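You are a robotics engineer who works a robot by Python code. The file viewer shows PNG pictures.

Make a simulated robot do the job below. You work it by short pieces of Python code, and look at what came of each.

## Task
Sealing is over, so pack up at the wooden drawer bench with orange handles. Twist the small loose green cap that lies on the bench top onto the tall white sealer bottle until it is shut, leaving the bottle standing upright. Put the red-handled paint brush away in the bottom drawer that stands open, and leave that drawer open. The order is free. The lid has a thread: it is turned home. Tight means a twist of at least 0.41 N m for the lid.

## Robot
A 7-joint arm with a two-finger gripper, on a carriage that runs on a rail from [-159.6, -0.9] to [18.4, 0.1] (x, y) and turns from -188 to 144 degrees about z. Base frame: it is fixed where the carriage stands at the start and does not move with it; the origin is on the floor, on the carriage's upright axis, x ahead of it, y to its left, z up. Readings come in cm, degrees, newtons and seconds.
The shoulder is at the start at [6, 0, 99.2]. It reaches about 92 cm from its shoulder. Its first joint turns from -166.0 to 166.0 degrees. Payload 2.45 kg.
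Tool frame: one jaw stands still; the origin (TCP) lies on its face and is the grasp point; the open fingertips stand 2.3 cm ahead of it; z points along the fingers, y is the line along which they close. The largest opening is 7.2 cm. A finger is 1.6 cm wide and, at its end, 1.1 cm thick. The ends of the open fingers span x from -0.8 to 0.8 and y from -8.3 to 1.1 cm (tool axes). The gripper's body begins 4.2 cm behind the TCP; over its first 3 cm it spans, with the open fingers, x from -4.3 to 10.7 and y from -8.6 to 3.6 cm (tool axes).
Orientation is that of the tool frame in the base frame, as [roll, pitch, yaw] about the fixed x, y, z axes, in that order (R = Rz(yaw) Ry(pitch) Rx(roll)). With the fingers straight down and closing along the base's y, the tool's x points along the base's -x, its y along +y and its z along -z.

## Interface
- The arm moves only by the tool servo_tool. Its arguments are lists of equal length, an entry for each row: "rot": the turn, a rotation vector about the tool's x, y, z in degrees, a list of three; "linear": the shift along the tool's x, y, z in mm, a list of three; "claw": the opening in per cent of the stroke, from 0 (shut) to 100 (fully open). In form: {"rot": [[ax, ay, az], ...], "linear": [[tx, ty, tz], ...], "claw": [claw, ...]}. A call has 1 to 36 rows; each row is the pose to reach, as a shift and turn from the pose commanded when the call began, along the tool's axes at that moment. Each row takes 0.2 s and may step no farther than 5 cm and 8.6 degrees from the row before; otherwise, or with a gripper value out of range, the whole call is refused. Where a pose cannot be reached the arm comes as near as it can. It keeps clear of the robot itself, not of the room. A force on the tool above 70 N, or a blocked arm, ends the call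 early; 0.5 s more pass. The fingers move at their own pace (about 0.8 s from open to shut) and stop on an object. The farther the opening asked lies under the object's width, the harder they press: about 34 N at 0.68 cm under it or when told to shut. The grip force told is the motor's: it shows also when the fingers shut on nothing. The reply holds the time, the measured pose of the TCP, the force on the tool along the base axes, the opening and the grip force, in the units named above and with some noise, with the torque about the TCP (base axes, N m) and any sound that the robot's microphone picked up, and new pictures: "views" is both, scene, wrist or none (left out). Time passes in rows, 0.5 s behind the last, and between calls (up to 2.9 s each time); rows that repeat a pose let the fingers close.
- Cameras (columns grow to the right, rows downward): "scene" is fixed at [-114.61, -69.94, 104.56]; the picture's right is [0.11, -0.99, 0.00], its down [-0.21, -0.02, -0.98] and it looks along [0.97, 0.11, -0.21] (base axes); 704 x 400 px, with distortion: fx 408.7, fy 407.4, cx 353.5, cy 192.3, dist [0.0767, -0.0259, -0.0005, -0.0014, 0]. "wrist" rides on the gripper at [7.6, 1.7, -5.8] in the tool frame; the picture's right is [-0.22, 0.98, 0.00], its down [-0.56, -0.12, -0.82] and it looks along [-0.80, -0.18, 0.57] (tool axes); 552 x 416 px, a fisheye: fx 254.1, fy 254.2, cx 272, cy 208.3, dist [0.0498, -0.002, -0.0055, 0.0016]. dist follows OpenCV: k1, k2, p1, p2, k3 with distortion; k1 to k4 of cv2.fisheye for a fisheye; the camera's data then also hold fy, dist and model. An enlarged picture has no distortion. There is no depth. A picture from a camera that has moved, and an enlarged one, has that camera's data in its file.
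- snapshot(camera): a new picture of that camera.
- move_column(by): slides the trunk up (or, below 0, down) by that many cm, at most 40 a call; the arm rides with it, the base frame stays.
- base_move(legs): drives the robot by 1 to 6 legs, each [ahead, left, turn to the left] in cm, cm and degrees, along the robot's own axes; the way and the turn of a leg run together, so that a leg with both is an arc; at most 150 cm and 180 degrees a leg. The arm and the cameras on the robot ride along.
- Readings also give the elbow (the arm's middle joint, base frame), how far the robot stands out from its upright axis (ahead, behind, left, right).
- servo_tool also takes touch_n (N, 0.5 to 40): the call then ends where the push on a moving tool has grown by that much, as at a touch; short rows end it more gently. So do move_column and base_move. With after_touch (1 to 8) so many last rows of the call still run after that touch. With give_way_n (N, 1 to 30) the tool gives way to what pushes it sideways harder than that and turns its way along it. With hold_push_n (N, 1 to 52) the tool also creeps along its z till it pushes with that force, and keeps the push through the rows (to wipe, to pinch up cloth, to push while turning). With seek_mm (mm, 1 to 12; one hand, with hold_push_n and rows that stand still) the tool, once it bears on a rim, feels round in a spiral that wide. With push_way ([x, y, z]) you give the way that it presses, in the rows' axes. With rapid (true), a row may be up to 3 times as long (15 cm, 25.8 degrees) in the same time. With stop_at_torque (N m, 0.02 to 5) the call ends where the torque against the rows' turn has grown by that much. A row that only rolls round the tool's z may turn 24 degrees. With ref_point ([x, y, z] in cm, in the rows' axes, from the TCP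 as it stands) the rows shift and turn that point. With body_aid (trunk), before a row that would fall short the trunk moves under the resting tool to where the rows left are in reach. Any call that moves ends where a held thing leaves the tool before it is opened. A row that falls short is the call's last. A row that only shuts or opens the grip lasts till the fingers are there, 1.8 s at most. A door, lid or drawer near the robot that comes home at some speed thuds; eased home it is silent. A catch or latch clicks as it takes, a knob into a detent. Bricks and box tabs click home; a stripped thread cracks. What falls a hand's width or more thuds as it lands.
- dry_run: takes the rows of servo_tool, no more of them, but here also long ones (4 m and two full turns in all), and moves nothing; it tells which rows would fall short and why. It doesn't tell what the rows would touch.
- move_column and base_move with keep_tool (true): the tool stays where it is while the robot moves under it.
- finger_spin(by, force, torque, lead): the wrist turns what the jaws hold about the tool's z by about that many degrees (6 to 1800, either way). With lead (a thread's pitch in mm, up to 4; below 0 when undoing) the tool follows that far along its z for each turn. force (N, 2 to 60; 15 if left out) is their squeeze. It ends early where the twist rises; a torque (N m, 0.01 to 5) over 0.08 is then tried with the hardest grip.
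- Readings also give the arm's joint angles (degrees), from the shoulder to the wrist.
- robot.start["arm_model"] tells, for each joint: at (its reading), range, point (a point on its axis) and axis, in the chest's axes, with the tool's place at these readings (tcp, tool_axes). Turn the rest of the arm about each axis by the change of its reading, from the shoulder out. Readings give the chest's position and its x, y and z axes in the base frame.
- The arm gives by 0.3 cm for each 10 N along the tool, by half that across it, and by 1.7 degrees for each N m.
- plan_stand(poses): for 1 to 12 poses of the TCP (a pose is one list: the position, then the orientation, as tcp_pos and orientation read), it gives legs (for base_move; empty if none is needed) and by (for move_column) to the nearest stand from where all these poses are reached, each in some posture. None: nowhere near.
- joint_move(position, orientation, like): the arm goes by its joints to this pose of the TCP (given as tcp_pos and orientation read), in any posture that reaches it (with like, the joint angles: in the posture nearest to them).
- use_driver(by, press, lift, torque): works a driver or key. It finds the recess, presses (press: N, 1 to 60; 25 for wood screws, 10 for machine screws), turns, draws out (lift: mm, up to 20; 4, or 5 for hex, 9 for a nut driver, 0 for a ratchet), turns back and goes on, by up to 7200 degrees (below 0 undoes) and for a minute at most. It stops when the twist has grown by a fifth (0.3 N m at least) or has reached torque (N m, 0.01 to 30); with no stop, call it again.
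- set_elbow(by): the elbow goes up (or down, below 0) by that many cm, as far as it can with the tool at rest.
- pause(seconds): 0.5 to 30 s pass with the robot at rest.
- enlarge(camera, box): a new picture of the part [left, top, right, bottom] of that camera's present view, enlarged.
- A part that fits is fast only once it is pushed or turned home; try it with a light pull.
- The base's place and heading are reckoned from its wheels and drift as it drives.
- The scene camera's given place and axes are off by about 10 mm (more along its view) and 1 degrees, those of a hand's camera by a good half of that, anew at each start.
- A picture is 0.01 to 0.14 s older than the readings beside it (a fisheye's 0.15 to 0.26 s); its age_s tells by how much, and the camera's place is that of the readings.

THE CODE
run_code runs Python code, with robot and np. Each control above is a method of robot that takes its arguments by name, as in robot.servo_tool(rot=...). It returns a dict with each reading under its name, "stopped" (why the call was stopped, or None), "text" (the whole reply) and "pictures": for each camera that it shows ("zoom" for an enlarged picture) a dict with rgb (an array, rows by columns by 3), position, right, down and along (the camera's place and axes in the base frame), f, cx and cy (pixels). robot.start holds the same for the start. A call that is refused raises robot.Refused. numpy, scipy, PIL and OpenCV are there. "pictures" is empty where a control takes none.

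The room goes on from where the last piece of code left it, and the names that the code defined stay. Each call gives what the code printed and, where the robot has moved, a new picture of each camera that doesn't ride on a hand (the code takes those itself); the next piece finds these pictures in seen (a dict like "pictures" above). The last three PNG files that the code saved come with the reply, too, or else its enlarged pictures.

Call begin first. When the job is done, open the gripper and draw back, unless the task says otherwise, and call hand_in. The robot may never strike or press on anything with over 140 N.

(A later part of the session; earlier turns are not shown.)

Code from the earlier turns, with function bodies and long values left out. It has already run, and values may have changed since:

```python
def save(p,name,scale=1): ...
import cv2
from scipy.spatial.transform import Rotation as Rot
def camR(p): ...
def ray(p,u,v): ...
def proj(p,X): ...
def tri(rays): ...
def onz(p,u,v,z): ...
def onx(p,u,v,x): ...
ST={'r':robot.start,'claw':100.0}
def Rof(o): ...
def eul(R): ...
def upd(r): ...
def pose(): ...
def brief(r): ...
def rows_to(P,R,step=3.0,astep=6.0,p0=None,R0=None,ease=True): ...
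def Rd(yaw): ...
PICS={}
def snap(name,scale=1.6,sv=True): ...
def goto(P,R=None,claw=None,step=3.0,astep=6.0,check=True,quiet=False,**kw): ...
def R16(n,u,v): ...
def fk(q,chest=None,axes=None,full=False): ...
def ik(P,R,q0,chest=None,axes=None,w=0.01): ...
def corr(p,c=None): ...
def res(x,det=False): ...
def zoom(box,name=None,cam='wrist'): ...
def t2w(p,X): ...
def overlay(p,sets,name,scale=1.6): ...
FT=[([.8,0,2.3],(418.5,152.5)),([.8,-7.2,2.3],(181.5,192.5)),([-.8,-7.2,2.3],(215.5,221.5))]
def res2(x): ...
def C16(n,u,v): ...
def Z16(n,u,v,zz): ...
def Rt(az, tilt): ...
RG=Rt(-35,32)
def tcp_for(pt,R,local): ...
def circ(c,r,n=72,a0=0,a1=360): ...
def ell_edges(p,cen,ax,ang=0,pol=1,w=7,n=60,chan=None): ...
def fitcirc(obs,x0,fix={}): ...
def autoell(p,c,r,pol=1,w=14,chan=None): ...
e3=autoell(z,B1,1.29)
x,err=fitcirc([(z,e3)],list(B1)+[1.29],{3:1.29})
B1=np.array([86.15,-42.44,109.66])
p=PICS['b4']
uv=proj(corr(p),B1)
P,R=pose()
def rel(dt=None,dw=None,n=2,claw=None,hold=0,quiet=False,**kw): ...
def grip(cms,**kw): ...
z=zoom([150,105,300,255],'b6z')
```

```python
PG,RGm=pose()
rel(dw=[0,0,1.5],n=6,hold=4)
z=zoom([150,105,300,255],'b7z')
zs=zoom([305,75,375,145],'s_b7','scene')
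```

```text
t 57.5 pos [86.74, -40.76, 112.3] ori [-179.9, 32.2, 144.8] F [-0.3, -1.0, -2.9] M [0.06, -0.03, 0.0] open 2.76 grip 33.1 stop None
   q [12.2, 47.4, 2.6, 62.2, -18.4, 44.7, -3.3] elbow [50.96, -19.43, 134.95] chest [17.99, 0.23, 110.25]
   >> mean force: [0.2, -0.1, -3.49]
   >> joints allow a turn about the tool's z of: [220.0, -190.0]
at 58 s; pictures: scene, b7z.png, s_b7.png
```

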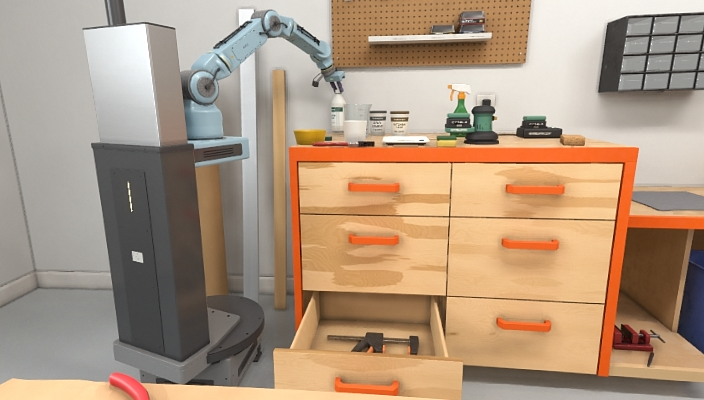

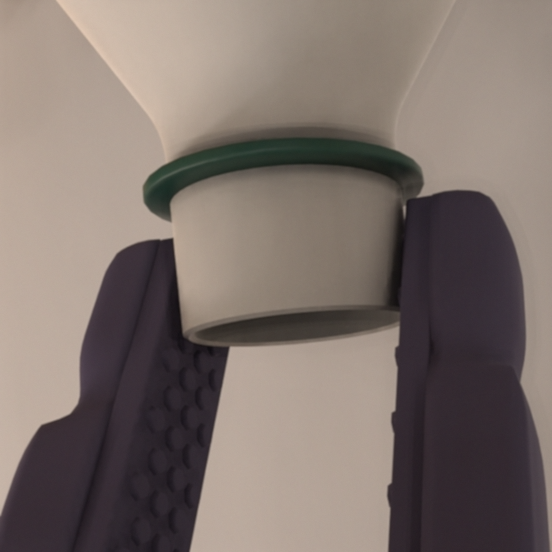

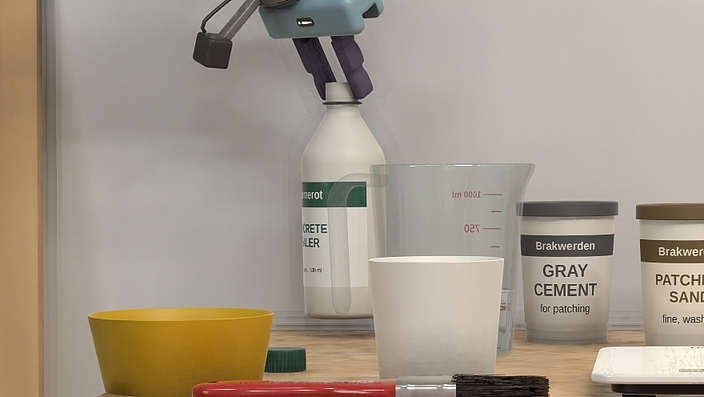

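```python
BT=np.array([75.0,-39.2,109.75])
d=BT-B1; d[2]=0
rel(dw=d,n=16,hold=2,touch_n=8)
rel(dw=[0,0,-1.0],n=5,hold=3)
for i in range(8):
    r=rel(dw=[0,0,-0.12],n=1,hold=3,quiet=True); F=r['mean force']; print(r['tcp_pos'],F)
    if F[2]>-0.8: break
zs=zoom([295,75,365,145],'s_b8','scene')
```

```text
t 63.1 pos [75.63, -37.41, 112.27] ori [-179.9, 32.2, 144.8] F [-0.5, -0.2, -4.3] M [0.07, -0.02, -0.02] open 2.76 grip 33.0 stop None
   q [18.0, 31.4, 5.6, 93.7, -16.1, 26.6, 1.9] elbow [43.2, -16.7, 143.1] chest [18.09, 0.16, 110.44]
   >> mean force: [0.25, -0.45, -3.38]
   >> joints allow a turn about the tool's z of: [240.0, -210.0]
t 64.8 pos [75.42, -37.45, 111.31] ori [-179.9, 32.2, 144.8] F [0.8, 0.1, -3.9] M [0.07, -0.01, -0.02] open 2.76 grip 33.2 stop None
   q [18.0, 32.2, 5.4, 94.4, -15.8, 25.0, 2.5] elbow [43.21, -17.11, 142.7] chest [18.09, 0.16, 110.44]
   >> mean force: [0.12, -0.06, -3.75]
   >> joints allow a turn about the tool's z of: [240.0, -210.0]
[75.41, -37.6, 111.15] [0.21, 0.17, -3.36]
[75.58, -37.6, 111.0] [-0.26, -0.04, -3.44]
[75.34, -37.39, 110.85] [0.41, 0.08, -3.52]
[75.52, -37.5, 110.82] [-0.05, -0.43, -2.68]
[75.52, -37.5, 110.82] [-0.63, -0.03, -0.32]
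at 69 s; pictures: scene, s_b8.png
```

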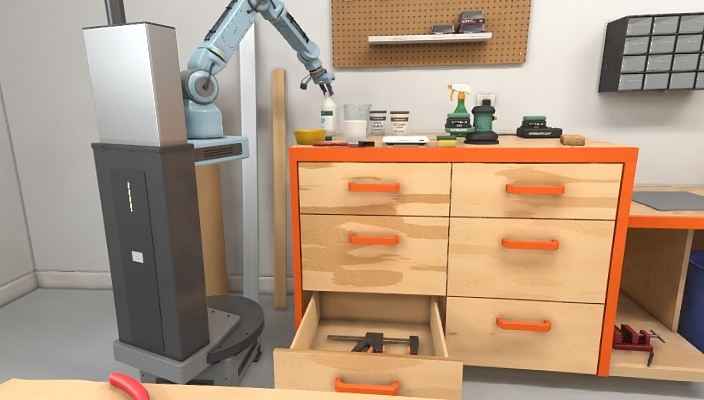

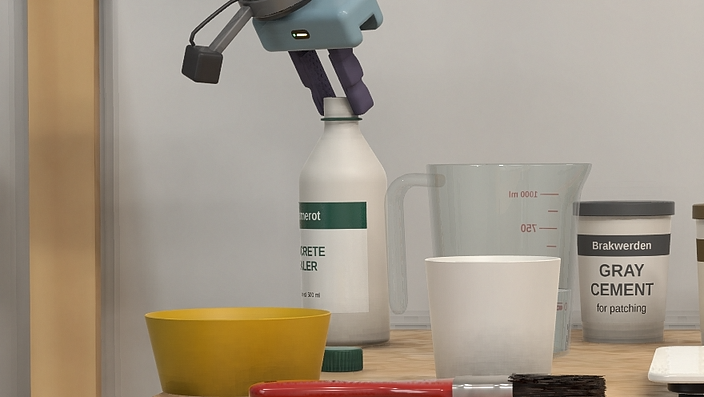

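```python
grip([2.4,2.7,3.0,3.5,4.5,5.5,5.5])
rel(dt=[0,0.8,0],n=3,hold=1,quiet=True)
z=zoom([150,105,300,255],'b9z')
rel(dt=[0,0.6,-6],n=7,claw=100)
snap('b10')
zs=zoom([295,75,365,145],'s_b9','scene')
```

```text
t 71.5 pos [75.49, -37.38, 110.67] ori [-179.8, 32.2, 144.8] F [0.1, -0.4, 0.5] M [0.0, 0.01, 0.01] open 5.52 grip 0.0 stop None
   q [17.7, 32.6, 5.1, 94.7, -15.7, 24.0, 3.0] elbow [43.58, -16.94, 142.24] chest [18.07, 0.17, 110.44]
   >> mean force: [0.03, -0.14, 0.45]
   >> joints allow a turn about the tool's z of: [240.0, -210.0]
t 74.3 pos [73.71, -34.42, 115.73] ori [-179.8, 32.2, 144.8] F [-0.1, 0.0, -0.3] M [-0.01, 0.0, 0.0] open 7.24 grip 0.1 stop None
   q [16.0, 25.3, 4.8, 97.8, -16.3, 29.0, 2.6] elbow [40.7, -13.98, 145.77] chest [18.06, 0.18, 110.44]
   >> joints allow a turn about the tool's z of: [250.0, -210.0]
at 75 s; pictures: scene, b9z.png, b10.png, s_b9.png
```

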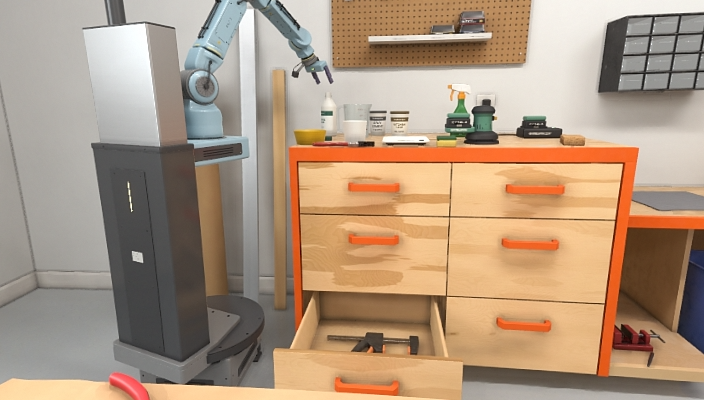

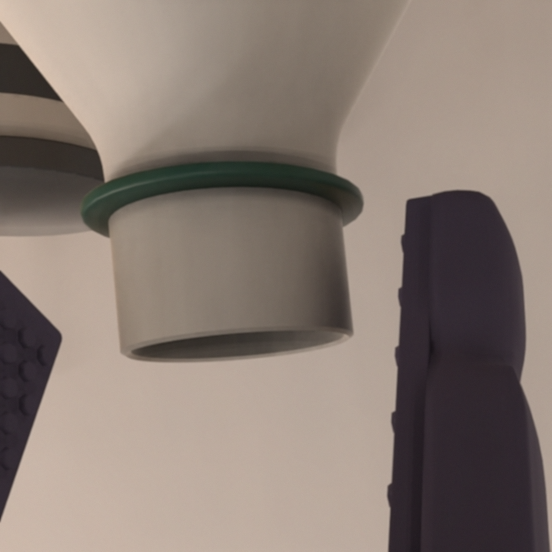

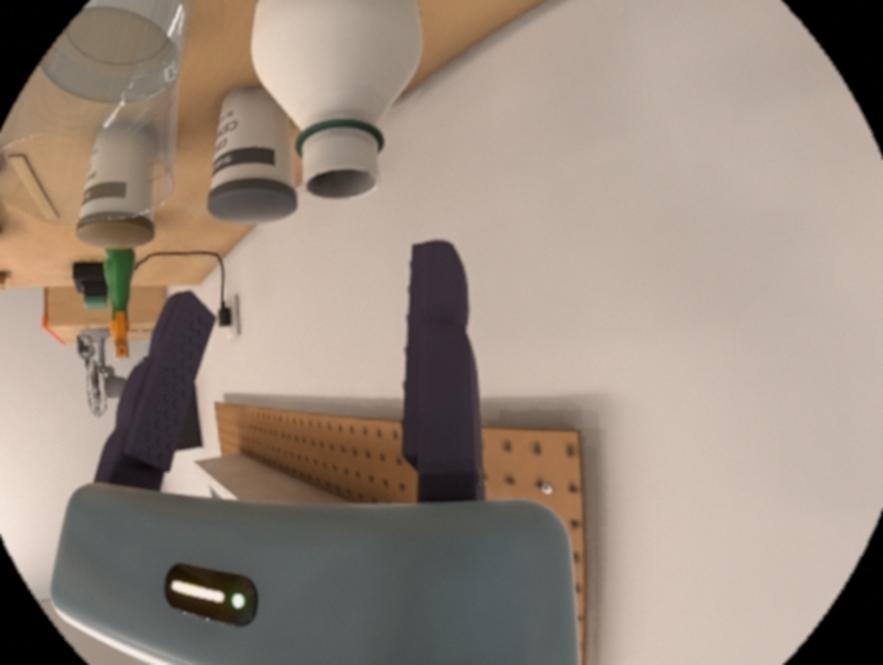

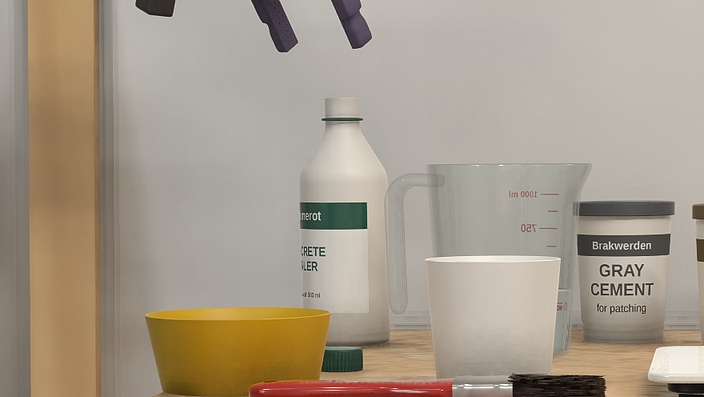

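```python
C0=np.array([51.57,-42.19,91.5])
RC=Rd(120)
goto([58,-37,117],RC,quiet=True)
goto(tcp_for(C0,RC,[0,-3.0,9.0]),RC,step=2.5)
snap('c1'); p=PICS['c1']; uv=proj(corr(p),C0); print(uv)
z=zoom([uv[0]-45,uv[1]-45,uv[0]+45,uv[1]+45],'c1z')
```

```text
t 79.7 pos [53.87, -40.63, 100.48] ori [-179.7, -0.3, 120.1] F [-0.9, -0.4, -1.0] M [-0.04, 0.01, 0.02] open 7.24 grip 0.0 stop None
   q [30.7, 34.5, -1.7, 107.2, -10.5, 44.9, -4.8] elbow [39.77, -22.31, 141.61] chest [18.08, 0.18, 110.44]
   >> joints allow a turn about the tool's z of: [300.0, -200.0]
[223.43 100.23]
at 80 s; pictures: scene, c1.png, c1z.png
```

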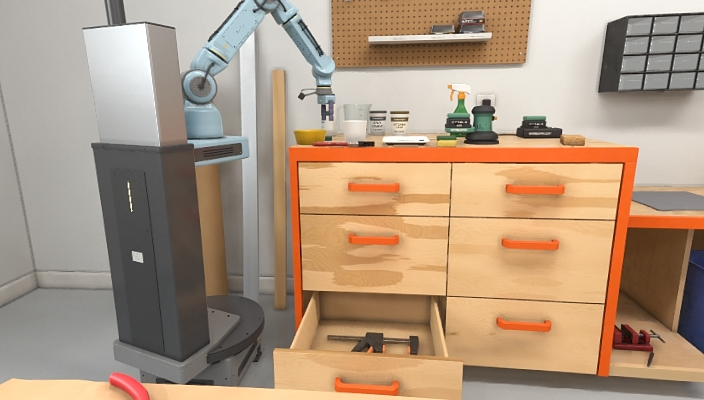

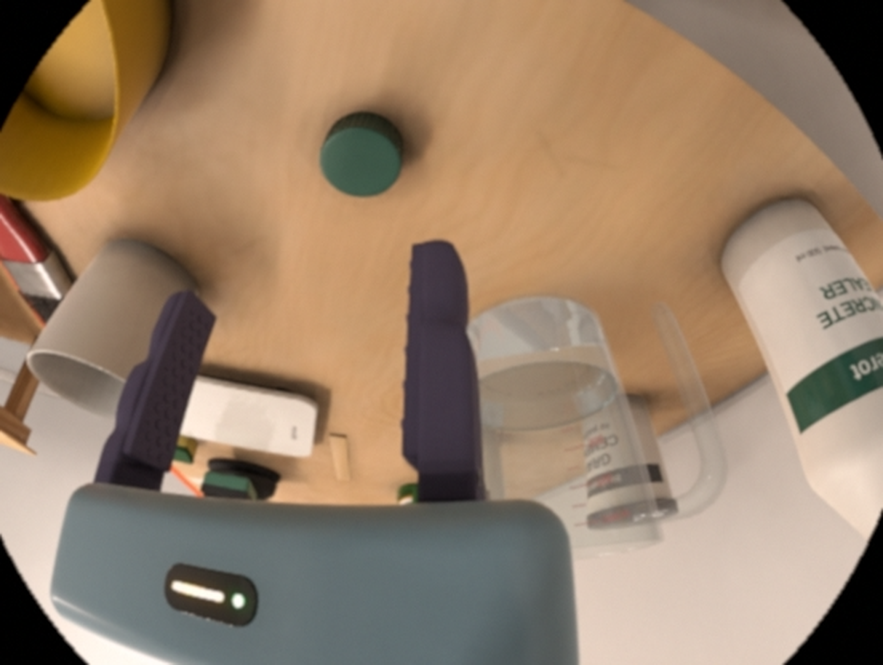

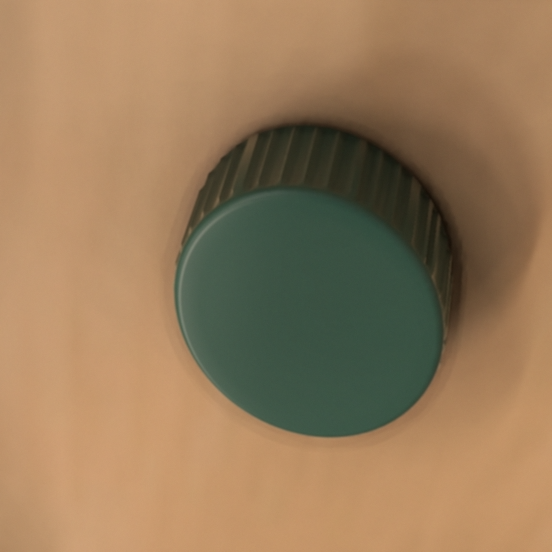

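```python
GCH=[1,-1,0]  # red minus green: low on the cap
z=PICS['c1z']; ec1=ell_edges(z,(310,311),(140,118),38,1,8,chan=GCH)
for zz in (91.3,91.6,91.9): print(fitcirc([(z,ec1)],list(C0)+[1.55],{2:zz}))
x,_=fitcirc([(z,ec1)],list(C0)+[1.55],{2:91.6})
goto(tcp_for(x[:3],RC,[0,-2.8,3.5]),RC,step=1.5)
snap('c2',sv=False); p=PICS['c2']; uv=proj(corr(p),x[:3]); print(uv)
z=zoom([uv[0]-60,uv[1]-60,uv[0]+60,uv[1]+60],'c2z')
ec2=autoell(z,x[:3],x[3],1,20,chan=GCH)
for zz in (91.3,91.6,91.9): print(fitcirc([(z,ec2)],list(x),{2:zz}))
print(fitcirc([(z,ec2),(PICS['c1z'],ec1)],list(x)))
overlay(z,[(ec2,'red')],'c2z.png',1.2)
```

```text
(array([ 51.7 , -42.48,  91.3 ,   1.7 ]), 0.4535492323827393)
(array([ 51.71, -42.28,  91.6 ,   1.66]), 0.4535500368254499)
(array([ 51.71, -42.09,  91.9 ,   1.63]), 0.45355041492808235)
t 81.9 pos [54.13, -40.98, 95.16] ori [179.8, -0.2, 120.0] F [0.5, -0.6, 0.1] M [-0.02, -0.04, 0.0] open 7.24 grip 0.1 stop None
   q [31.2, 40.4, -1.1, 107.9, -7.7, 37.0, -3.2] elbow [41.88, -25.04, 138.55] chest [18.07, 0.18, 110.44]
   >> joints allow a turn about the tool's z of: [290.0, -210.0]
[207.96 158.76]
(array([ 51.52, -42.4 ,  91.3 ,   1.69]), 0.5015694044578909)
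(array([ 51.53, -42.1 ,  91.6 ,   1.64]), 0.5016322195765315)
(array([ 51.55, -41.8 ,  91.9 ,   1.58]), 0.5016338690224418)
(array([ 51.59, -42.61,  91.1 ,   1.74]), 5.027159742824034)
at 82 s; pictures: scene, c2z.png
```

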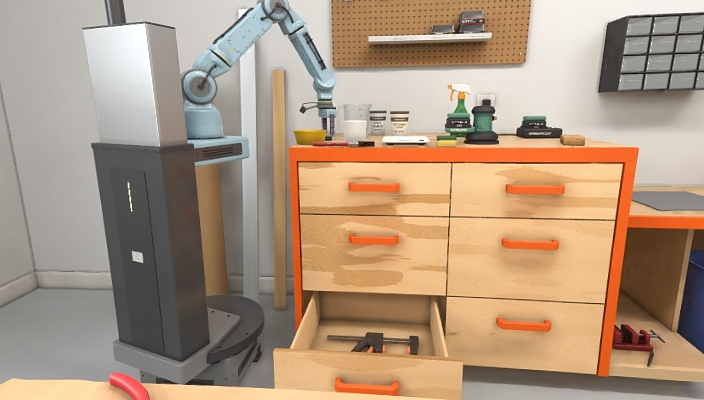

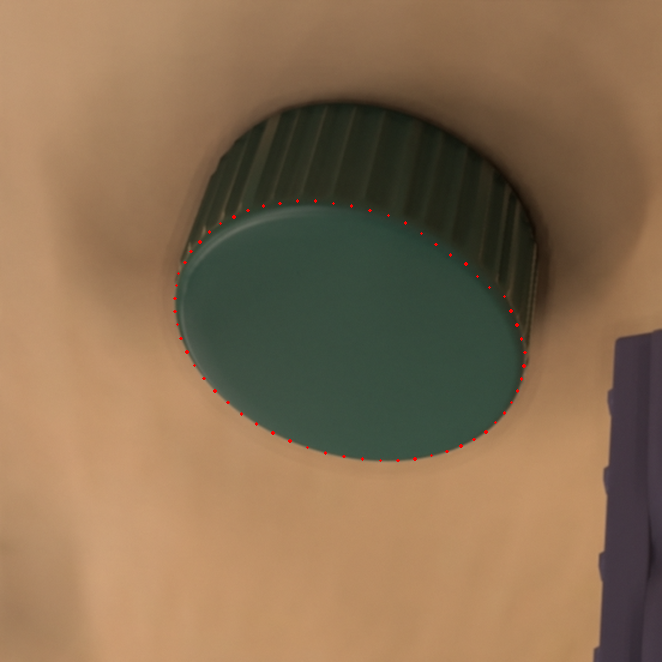

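```python
rel(dw=[0,0,-2.2],n=5,hold=1,touch_n=3)
for i in range(10):
    r=rel(dw=[0,0,-0.12],n=1,hold=3,quiet=True); F=r['mean force']; print(r['tcp_pos'],F)
    if F[2]>1.5: break
PT=np.mean([upd(robot.pause(seconds=0.5))['tcp_pos'] for _ in range(4)],0); print(PT)
rel(dw=[0,0,0.35],n=1,hold=3)
snap('c3',sv=False); p=PICS['c3']; uv=proj(corr(p),x[:3]); print(uv)
z=zoom([uv[0]-80,uv[1]-80,uv[0]+80,uv[1]+80],'c3z')
```

```text
t 83.8 pos [54.17, -40.98, 93.09] ori [179.8, -0.1, 120.0] F [0.3, -0.4, -0.2] M [0.0, 0.02, -0.02] open 7.24 grip 0.1 stop None
   q [31.2, 42.9, -1.1, 108.0, -6.8, 34.0, -2.4] elbow [42.65, -25.39, 137.61] chest [18.08, 0.16, 110.44]
   >> joints allow a turn about the tool's z of: [290.0, -210.0]
[54.33, -40.95, 92.9] [0.11, -0.14, -0.05]
[54.12, -40.88, 92.72] [-0.14, 0.39, -0.23]
[54.21, -40.94, 92.8] [0.42, 0.39, -0.03]
[54.16, -40.88, 92.58] [0.17, -0.31, 0.47]
[54.23, -40.77, 92.44] [-0.39, -0.14, -0.06]
[54.21, -40.92, 92.24] [0.14, -0.08, 1.18]
[54.21, -40.92, 92.24] [-0.1, 0.35, 5.35]
[ 54.21 -40.92  92.24]
t 93.0 pos [54.12, -40.81, 92.55] ori [179.8, -0.2, 120.0] F [0.0, 0.1, 0.3] M [0.02, -0.01, 0.0] open 7.24 grip 0.0 stop None
   q [31.2, 43.4, -1.1, 108.0, -6.6, 33.3, -2.2] elbow [42.74, -25.77, 137.28] chest [18.07, 0.17, 110.44]
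   >> mean force: [-0.05, 0.02, 0.1]
   >> joints allow a turn about the tool's z of: [290.0, -210.0]
[195.31 201.73]
at 94 s; pictures: scene, c3z.png
```

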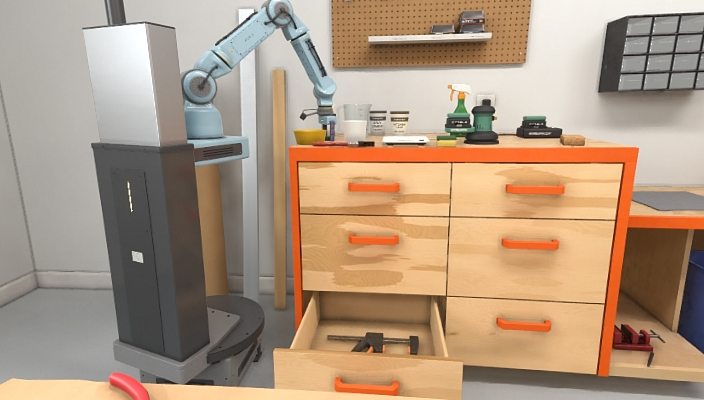

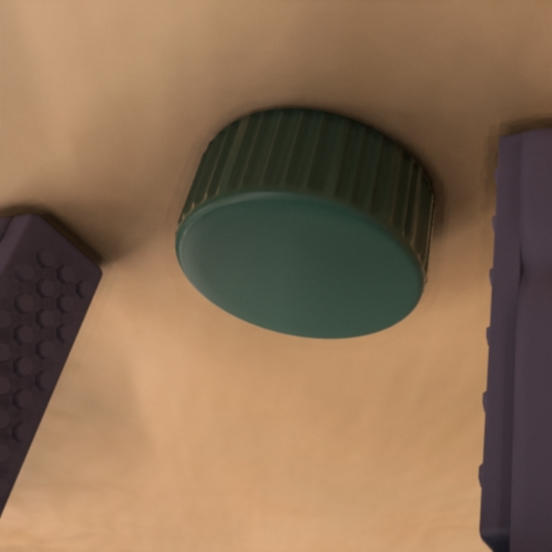

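```python
def toolcam(p):
    P,R=p['tcp']; q=dict(p); q['position']=R.T@(np.array(p['position'])-P)
    for k in ('right','down','along'): q[k]=R.T@np.array(p[k])
    return q
for n in ('c1z','c2z','c3z','b4z','f1','c3'):
    q=toolcam(PICS[n]); print(n,np.round(q['position'],3).tolist(),np.round(q['along'],4).tolist(),np.round(q['right'],4).tolist())
```

```text
c1z [7.509, 1.66, -5.883] [-0.7995, -0.176, 0.5742] [-0.2154, 0.9765, -0.0007]
c2z [7.69, 1.596, -5.748] [-0.8004, -0.1766, 0.573] [-0.2157, 0.9765, -0.0004]
c3z [7.477, 1.624, -5.738] [-0.8, -0.1762, 0.5735] [-0.2146, 0.9767, 0.0008]
b4z [7.448, 1.747, -6.028] [-0.7998, -0.1786, 0.5731] [-0.2173, 0.9761, 0.0009]
f1 [7.606, 1.688, -5.846] [-0.8015, -0.1761, 0.5714] [-0.2167, 0.9762, -0.0031]
c3 [7.477, 1.624, -5.738] [-0.8, -0.1762, 0.5735] [-0.2146, 0.9767, 0.0008]
at 94 s; pictures: none, as the robot has not moved
```

```python
qs=[toolcam(p) for n,p in PICS.items() if not n.startswith('s_')]
MP=np.mean([q['position'] for q in qs],0); MR=Rot.from_matrix([camR(q) for q in qs]).mean().as_matrix()
print(np.round(MP,3).tolist(),np.round(MR,4).tolist(),np.std([q['position'] for q in qs],0))
def tc(p):
    q=dict(p); q['position']=MP.copy(); q['right'],q['down'],q['along']=MR; return q
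z=tc(PICS['c3z'])
print([proj(corr(tc(PICS['f1'])),a)-b for a,b in FT])
et=ell_edges(z,(301,265),(127,70),12,1,6,chan=GCH)
eb_all=ell_edges(z,(317,182),(120,72),12,1,10)
eb=eb_all[(eb_all[:,1]<150)&(eb_all[:,0]>225)&(eb_all[:,0]<410)]
for zt in (0.85,0.95,1.05):
    xt,err=fitcirc([(z,et)],[0,-2.8,zt,1.6],{2:zt})
    xb,errb=fitcirc([(z,eb)],[xt[0],xt[1],2.5,xt[3]+.03],{0:xt[0],1:xt[1],3:xt[3]+.03})
    print(xt,err,xb,errb)
overlay(z,[(et,'red'),(eb,'cyan')],'o.png',1.4)
```

```text
[7.571, 1.693, -5.839] [[-0.2172, 0.9761, -0.0004], [-0.5594, -0.1248, -0.8195], [-0.7999, -0.1778, 0.5731]] [0.1  0.06 0.08]
[array([-4.11,  0.45]), array([ 0.28, -1.36]), array([2.65, 0.98])]
[ 0.22 -2.8   0.85  1.63] 0.7457398793933689 [ 0.22 -2.8   2.35  1.66] 0.9160444359403289
[ 0.1  -2.88  0.95  1.66] 0.7457400948559323 [ 0.1  -2.88  2.47  1.69] 0.9046626197586276
[-0.02 -2.96  1.05  1.68] 0.7457402628539573 [-0.02 -2.96  2.6   1.71] 0.8936493987614146
at 94 s; pictures: o.png
```

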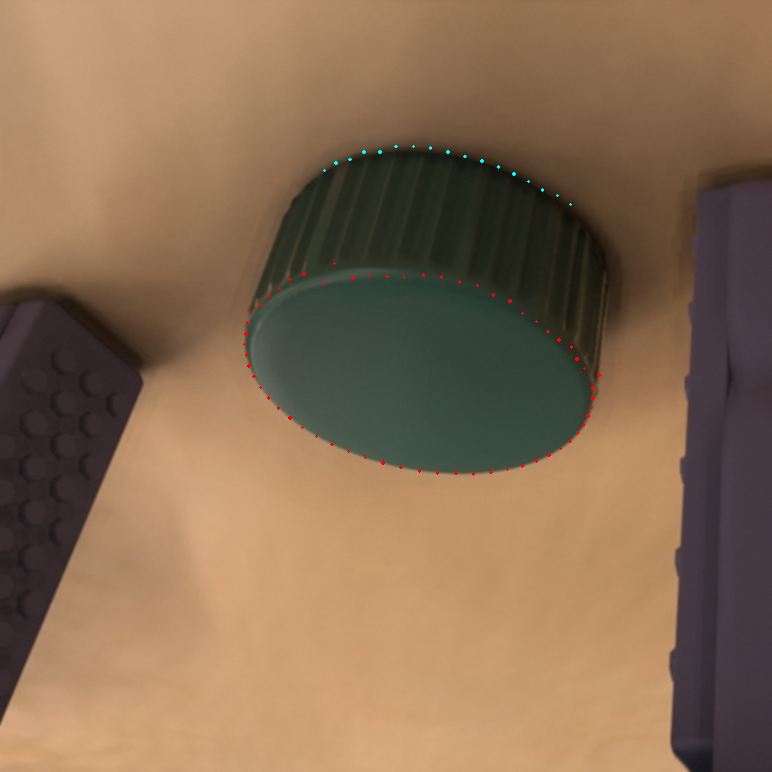

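```python
rel(dt=[0,-1.1,0],n=4,hold=2,claw=62)
grip([4.0,3.6,3.2,2.8,2.4,2.4,2.4])
z=zoom([135,115,295,275],'c4z')
rel(dw=[0,0,2],n=5,hold=2)
z=zoom([135,115,295,275],'c5z')
zs=zoom([305,115,355,150],'s_c5','scene')
```

```text
t 94.8 pos [53.15, -41.51, 92.41] ori [179.8, -0.2, 120.0] F [-0.4, -0.5, 0.4] M [0.02, -0.03, 0.0] open 4.52 grip 0.1 stop None
   q [32.6, 43.4, -0.9, 108.2, -6.7, 33.1, -3.3] elbow [42.4, -26.43, 137.29] chest [18.07, 0.18, 110.44]
   >> mean force: [0.5, 0.01, -0.28]
   >> joints allow a turn about the tool's z of: [290.0, -210.0]
t 96.8 pos [53.28, -41.54, 92.47] ori [179.8, -0.2, 120.0] F [-0.7, -0.4, -0.9] M [0.0, 0.06, 0.01] open 3.27 grip 32.9 stop None
   q [32.6, 43.4, -0.9, 108.2, -6.7, 33.1, -3.3] elbow [41.9, -26.29, 137.45] chest [18.07, 0.17, 110.44]
   >> mean force: [-0.13, 0.2, -0.16]
   >> joints allow a turn about the tool's z of: [290.0, -210.0]
t 98.3 pos [53.27, -41.54, 94.58] ori [179.8, -0.2, 120.0] F [0.2, 0.0, -0.5] M [-0.02, 0.02, -0.02] open 3.27 grip 32.7 stop None
   q [32.4, 41.0, -1.1, 108.3, -7.4, 35.8, -4.0] elbow [41.61, -25.26, 138.65] chest [18.07, 0.17, 110.44]
   >> mean force: [-0.12, -0.41, 0.34]
   >> joints allow a turn about the tool's z of: [290.0, -210.0]
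at 98 s; pictures: scene, c4z.png, c5z.png, s_c5.png
```

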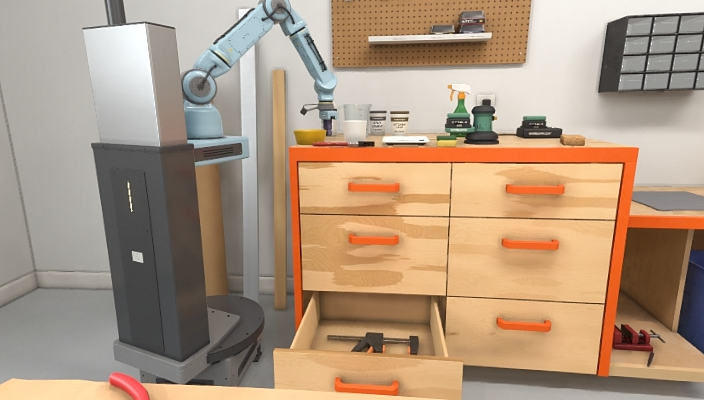

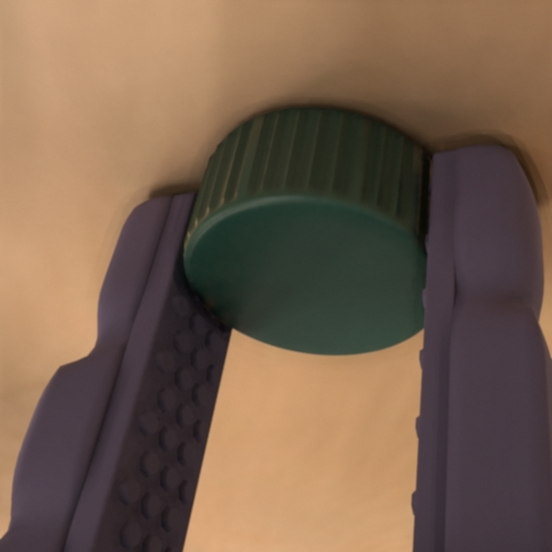

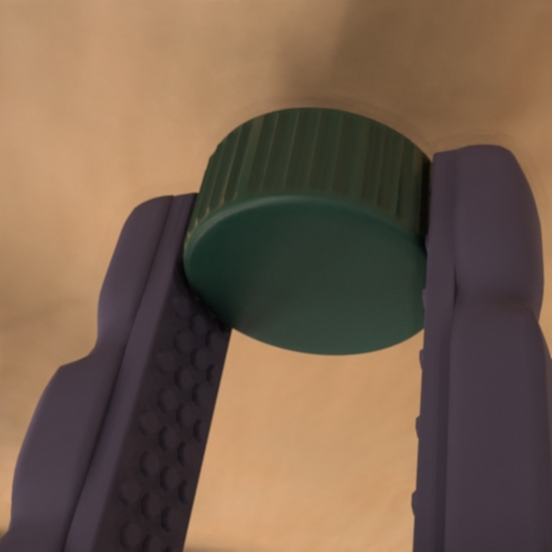

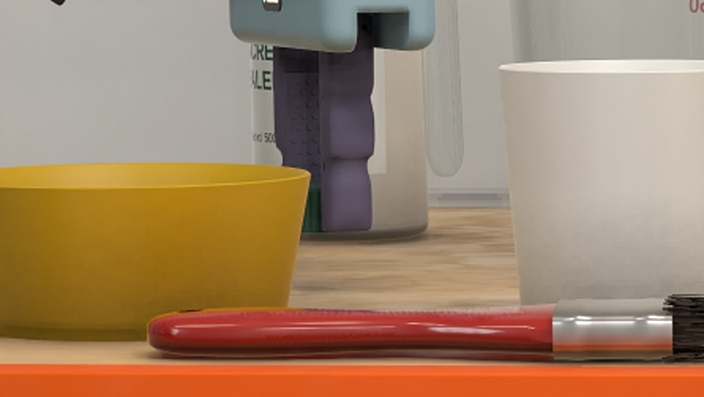

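```python
z=tc(PICS['c5z'])
et_all=ell_edges(z,(318,275),(136,78),8,1,6,n=90,chan=GCH)
et=et_all[(et_all[:,1]>300)&(et_all[:,0]>240)&(et_all[:,0]<418)]
eb_all=ell_edges(z,(322,185),(124,76),8,1,10,n=90)
eb=eb_all[(eb_all[:,1]<170)&(eb_all[:,0]>210)&(eb_all[:,0]<420)]
for r_ in (1.63,1.66,1.69):
    print(fitcirc([(z,eb)],[0,-1.65,2.45,r_],{3:r_}), fitcirc([(z,et)],[0,-1.65,1.0,r_],{3:r_-.03}))
for zb in (2.35,2.45,2.55): print(fitcirc([(z,eb)],[0,-1.65,2.45,1.66],{2:zb}))
overlay(z,[(et,'red'),(eb,'cyan')],'o.png',1.4)
goto([55,-40,117],RC,quiet=True)
goto([60,-39,117],Rd(200),quiet=True)
RB=Rd(279)
CAPL=np.array([0.03,-1.64,2.45])
B2=np.array([75.0,-39.15,109.75])
goto(tcp_for(B2+[0,0,3],RB,CAPL),RB,step=2.5)
snap('d1')
```

```text
(array([ 0.3 , -1.52,  2.24,  1.63]), 0.1531502363050676) (array([ 0.23, -1.55,  0.76,  1.6 ]), 0.10056225951937002)
(array([ 0.16, -1.59,  2.38,  1.66]), 0.15315011398402933) (array([ 0.09, -1.62,  0.88,  1.63]), 0.10056233518058577)
(array([ 0.03, -1.66,  2.52,  1.69]), 0.1531500926483585) (array([-0.04, -1.69,  0.99,  1.66]), 0.10056232124229697)
(array([ 0.19, -1.58,  2.35,  1.65]), 0.15315098512087882)
(array([ 0.09, -1.62,  2.45,  1.68]), 0.15315088128678517)
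(array([-0.  , -1.67,  2.55,  1.7 ]), 0.15315087622765505)
t 109.8 pos [73.39, -39.24, 115.31] ori [-179.9, 0.0, -80.8] F [-0.3, 1.2, 0.1] M [0.02, -0.02, -0.01] open 3.27 grip 32.8 stop None
   q [31.3, 44.4, 29.6, 63.5, -47.9, 91.8, -150.8] elbow [44.36, -24.6, 137.24] chest [18.08, 0.14, 110.54]
   >> joints allow a turn about the tool's z of: [360.0, -20.0]
at 110 s; pictures: scene, o.png, d1.png
```

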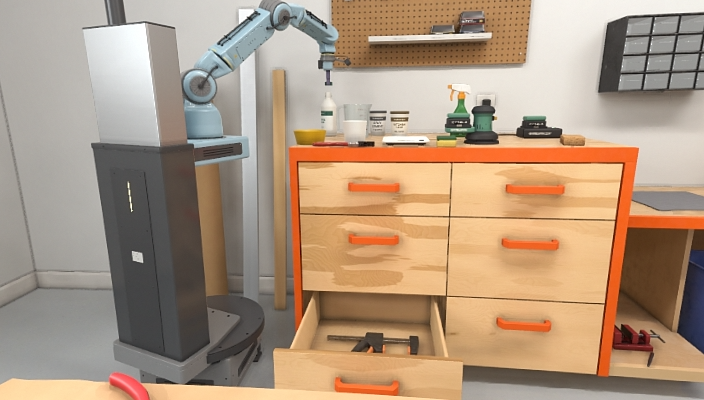

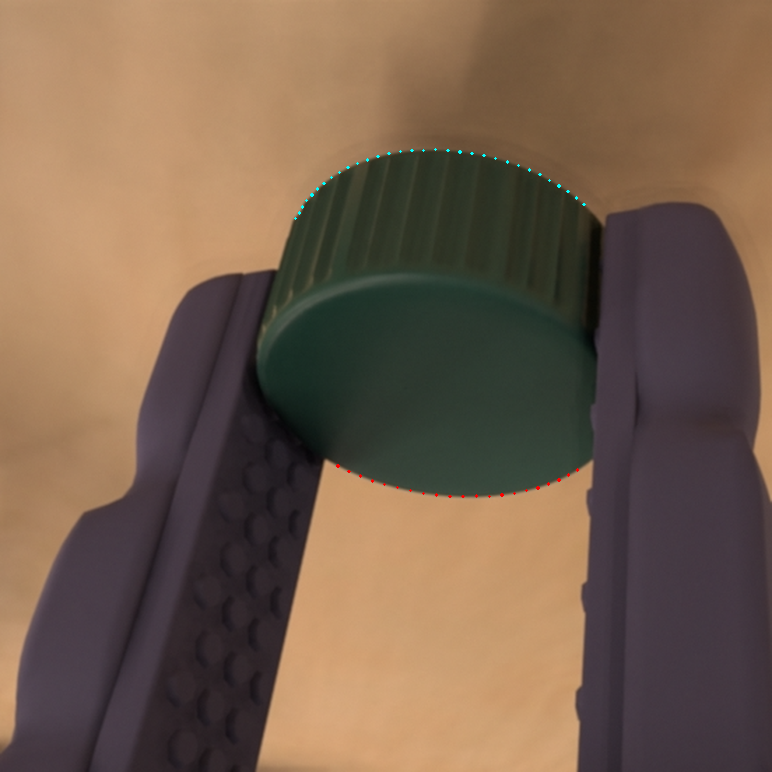

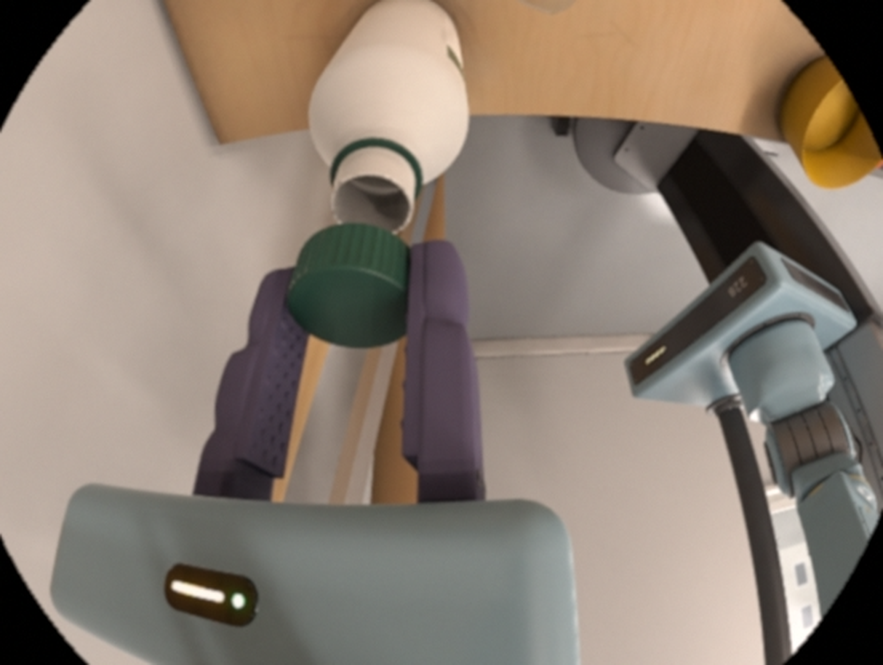

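```python
CAPL=np.array([0.08,-1.63,2.46])
z=zoom([170,70,300,200],'d1z'); zt=tc(z)
zs=zoom([308,70,348,110],'s_d1','scene')
P,R=pose(); g=R.T@(B2-P); print(g)
e=autoell(zt,g,1.3,1,14)
e=e[e[:,1]<np.percentile(e[:,1],70)]
for r_ in (1.28,1.30,1.32): print(fitcirc([(zt,e)],list(g)+[1.3],{3:r_}))
overlay(z,[(e,'red')],'d1z.png',1.4)
print(zs['f'],zs['rgb'].shape)
```

```text
[ 0.14 -1.58  5.53]
(array([ 0.28, -1.54,  5.2 ,  1.28]), 3.1997425338094594)
(array([ 0.16, -1.59,  5.36,  1.3 ]), 3.1988469849806496)
(array([ 0.05, -1.65,  5.53,  1.32]), 3.197808458271364)
4094.9 (397, 704, 3)
at 110 s; pictures: s_d1.png, d1z.png
```

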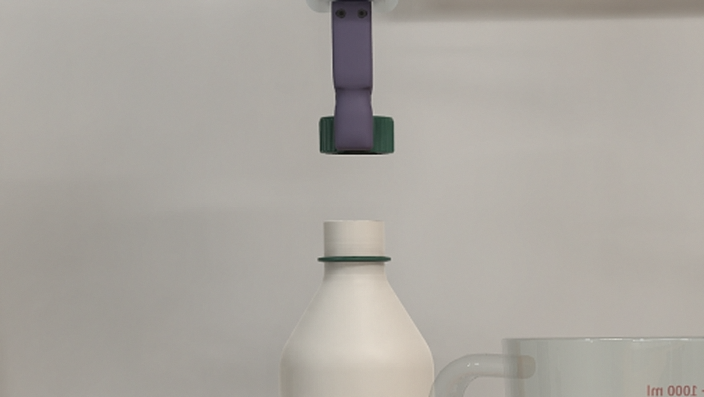

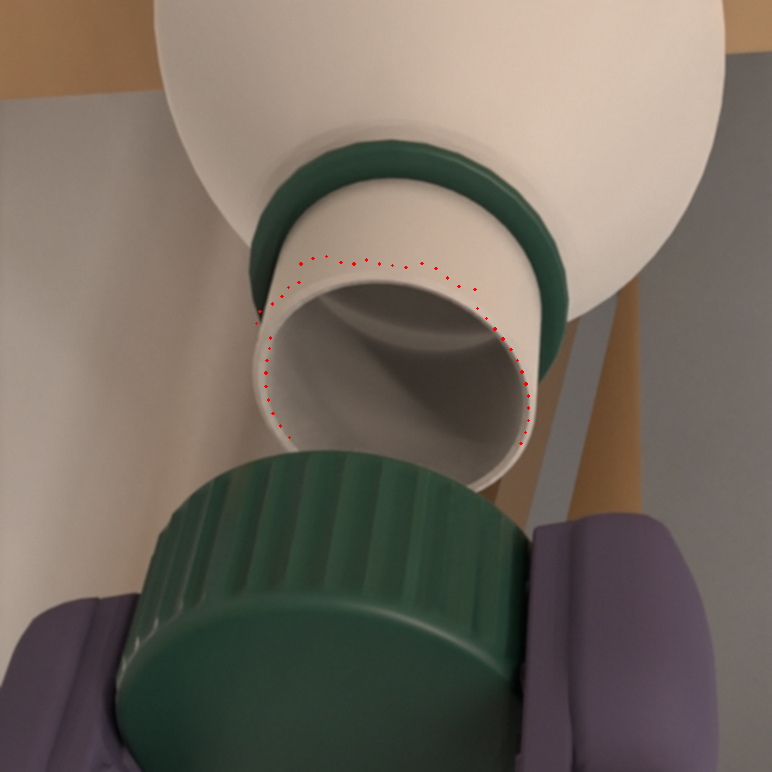

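```python
z=PICS['d1z']
e=ell_edges(z,(397/1.4,392/1.4),(136/1.4,105/1.4),24,1,5,n=80); e=e[e[:,1]<440/1.4]
for r_ in (1.28,1.30,1.32): print(fitcirc([(zt,e)],list(g)+[1.3],{3:r_}))
print(fitcirc([(zt,e)],[-0.01,-1.6,5.5,1.3],{0:-0.01}))
overlay(z,[(e,'red')],'o.png',1.4)
def hedges(p,row,c0,c1,h=3):
    gq=p['rgb'][row-h:row+h+1].astype(float).mean(0); out=[]
    for c in (c0,c1):
        seg=gq[c-7:c+8]; d=np.linalg.norm(np.diff(seg,axis=0),axis=1); i=np.argmax(d); lo,hi=max(i-2,0),min(i+3,len(d)); w=d[lo:hi]**2
        out.append(c-7+0.5+(np.arange(lo,hi)*w).sum()/w.sum())
    return round(out[0],2),round(out[1],2),round(np.mean(out),2)
zs=PICS['s_d1']; print(hedges(zs,140,319,394),hedges(zs,238,324,385),hedges(zs,259,318,391,1),hedges(zs,60,333,372),hedges(zs,385,280,434))
```

```text
(array([ 0.  , -1.59,  5.31,  1.28]), 0.24420909311407363)
(array([-0.12, -1.65,  5.48,  1.3 ]), 0.24422862670447998)
(array([-0.24, -1.71,  5.65,  1.32]), 0.2442310868917557)
(array([-0.01, -1.6 ,  5.33,  1.28]), 0.24421471818817075)
(np.float64(319.38), np.float64(393.35), np.float64(356.36)) (np.float64(323.53), np.float64(384.15), np.float64(353.84)) (np.float64(317.42), np.float64(390.36), np.float64(353.89)) (np.float64(332.06), np.float64(372.21), np.float64(352.13)) (np.float64(280.37), np.float64(433.16), np.float64(356.76))
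at 110 s; pictures: o.png
```

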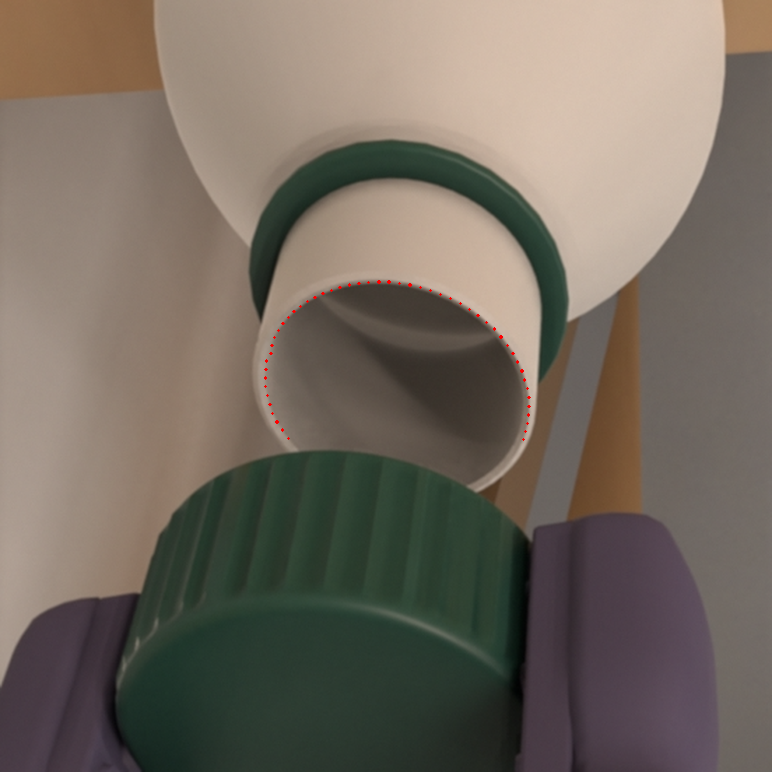

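```python
rel(dt=[-0.2,-0.02,2.55],n=6,hold=3)
z=zoom([160,90,290,220],'d2z'); zt=tc(z)
zs=zoom([308,70,348,110],'s_d2','scene')
sets=[(proj(corr(zt),circ([.08,-1.63,2.95],1.4)),'red'),(proj(corr(zt),circ([.08,-1.63,2.95+1.6],1.4)),'cyan'),(proj(corr(zt),circ([.08,-1.63,2.46],1.68)),'yellow')]
overlay(z,sets,'d2z.png',1.4)
```

```text
t 112.1 pos [73.41, -39.17, 112.88] ori [-179.9, 0.1, -80.9] F [0.5, 0.1, 0.1] M [0.0, 0.03, -0.03] open 3.27 grip 32.6 stop None
   q [31.7, 45.1, 29.8, 66.9, -46.8, 87.0, -147.7] elbow [44.26, -25.04, 136.79] chest [18.08, 0.13, 110.54]
   >> mean force: [0.3, 0.64, -0.01]
   >> joints allow a turn about the tool's z of: [360.0, -30.0]
at 112 s; pictures: scene, s_d2.png, d2z.png
```

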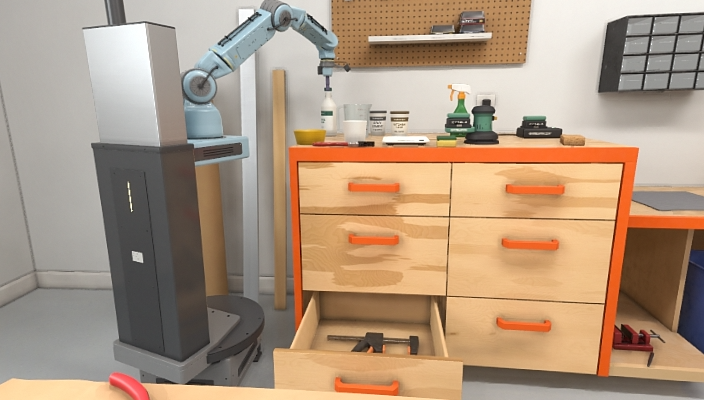

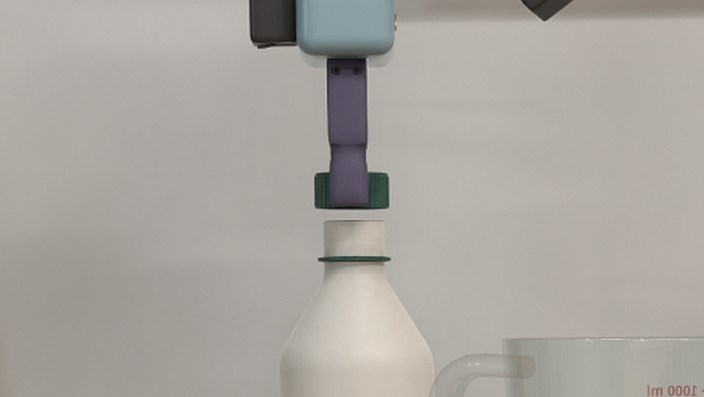

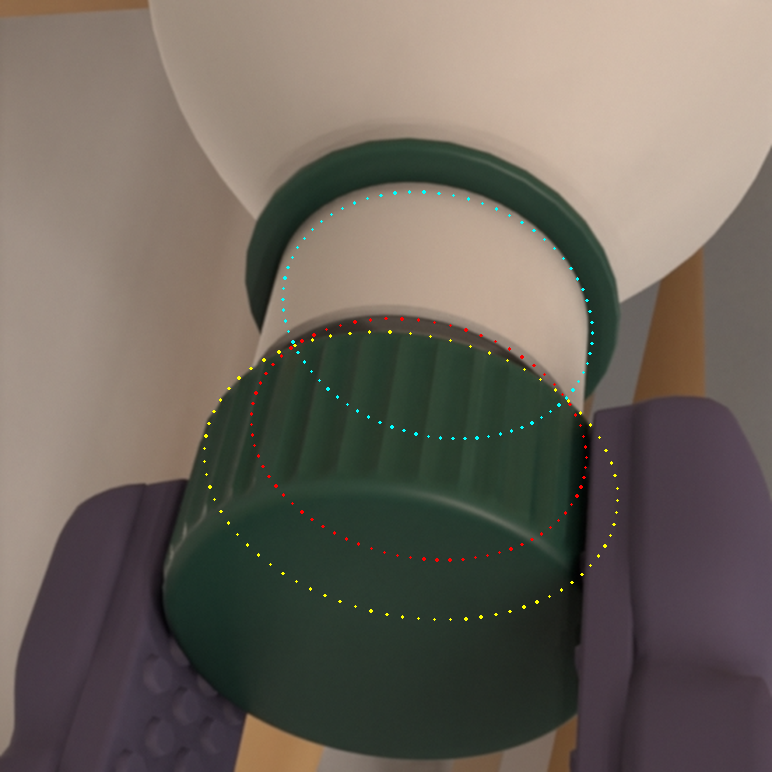

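```python
rel(dt=[0.06,-0.05,0.3],n=2,hold=2,quiet=True)
for i in range(16):
    r=rel(dt=[0,0,0.15],n=1,hold=3,quiet=True); F=r['mean force']; print(r['tcp_pos'],F,r['moment'],[l for l in r['text'].split('\n') if 'sound' in l or 'heard' in l])
    if F[2]>2.5 or np.hypot(F[0],F[1])>2: break
z=zoom([160,90,290,220],'d3z')
zs=zoom([308,70,348,110],'s_d3','scene')
```

```text
[73.34, -39.13, 112.25] [-0.07, -0.02, -0.24] [0.02, 0.0, -0.02] []
[73.51, -39.32, 112.19] [0.23, -0.14, -0.03] [0.01, -0.04, 0.01] []
[73.44, -39.21, 111.93] [-0.18, 0.22, 0.11] [0.01, -0.01, 0.04] []
[73.49, -39.17, 111.88] [0.15, -0.06, -0.03] [0.0, 0.01, -0.01] []
[73.43, -39.15, 111.67] [-0.18, -0.25, 0.06] [-0.03, 0.0, 0.0] []
[73.34, -39.19, 111.5] [-0.13, 0.06, -0.33] [-0.03, 0.01, -0.02] []
[73.31, -39.19, 111.39] [0.06, -0.18, -0.17] [0.01, 0.03, 0.0] []
[73.36, -39.12, 111.27] [0.19, 0.59, 0.31] [-0.05, -0.02, 0.01] []
[73.36, -39.09, 111.26] [-0.37, 0.88, 4.1] [-0.01, -0.02, 0.0] []
at 121 s; pictures: scene, d3z.png, s_d3.png
```

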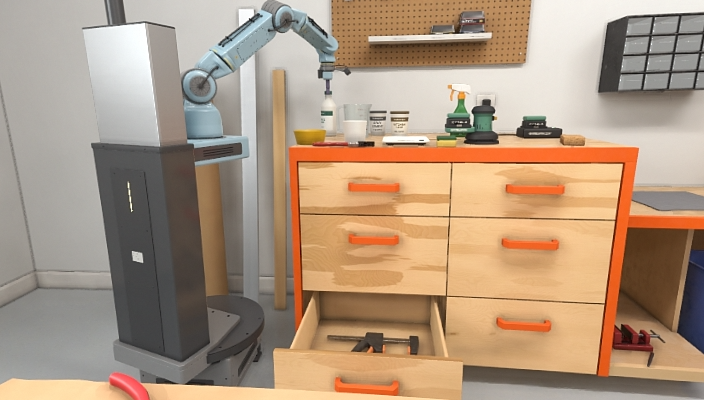

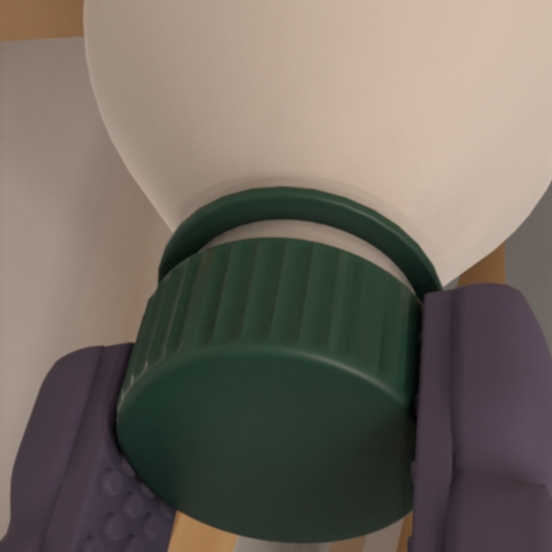

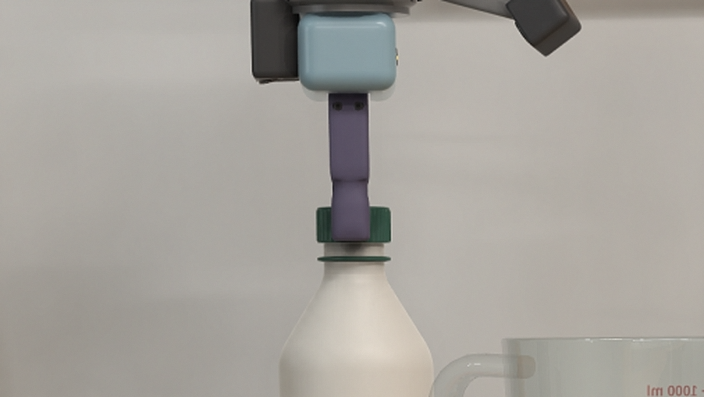

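```python
REF=[0.10,-1.64,0.0]
def turn(a,per=5.0,lead=0.0,hold=2,**kw):
    n=int(np.ceil(abs(a)/per)); s=np.r_[np.arange(1,n+1)/n,np.ones(hold)]
    r=upd(robot.servo_tool(rot=[[0,0,float(a*t)] for t in s],linear=[[0,0,float(lead*a*t/360)] for t in s],claw=[ST['claw']]*len(s),ref_point=REF,**kw))
    brief(r); P,R=pose(); print('   cap axis',P+R@np.array(REF)); return r
P,R=pose(); print('   cap axis',P+R@np.array(REF))
ST['claw']=0.0
turn(45,hold_push_n=8,stop_at_torque=0.15)
zs=zoom([298,75,368,145],'s_e1','scene')
z=zoom([160,90,290,220],'e1z')
```

```text
cap axis [ 74.99 -38.93 111.27]
t 123.5 pos [73.7, -38.1, 111.21] ori [-179.7, 0.1, -125.8] F [0.4, 0.7, 8.7] M [-0.07, 0.04, 0.04] open 3.27 grip 33.0 stop None
   q [26.7, 43.8, 21.0, 69.8, -38.7, 81.5, -103.2] elbow [45.58, -23.67, 137.51] chest [18.04, 0.16, 110.54]
   >> mean force: [-0.34, -0.14, 7.9]
   >> joints allow a turn about the tool's z of: [360.0, -80.0]
   cap axis [ 74.97 -39.14 111.22]
at 124 s; pictures: scene, s_e1.png, e1z.png
```

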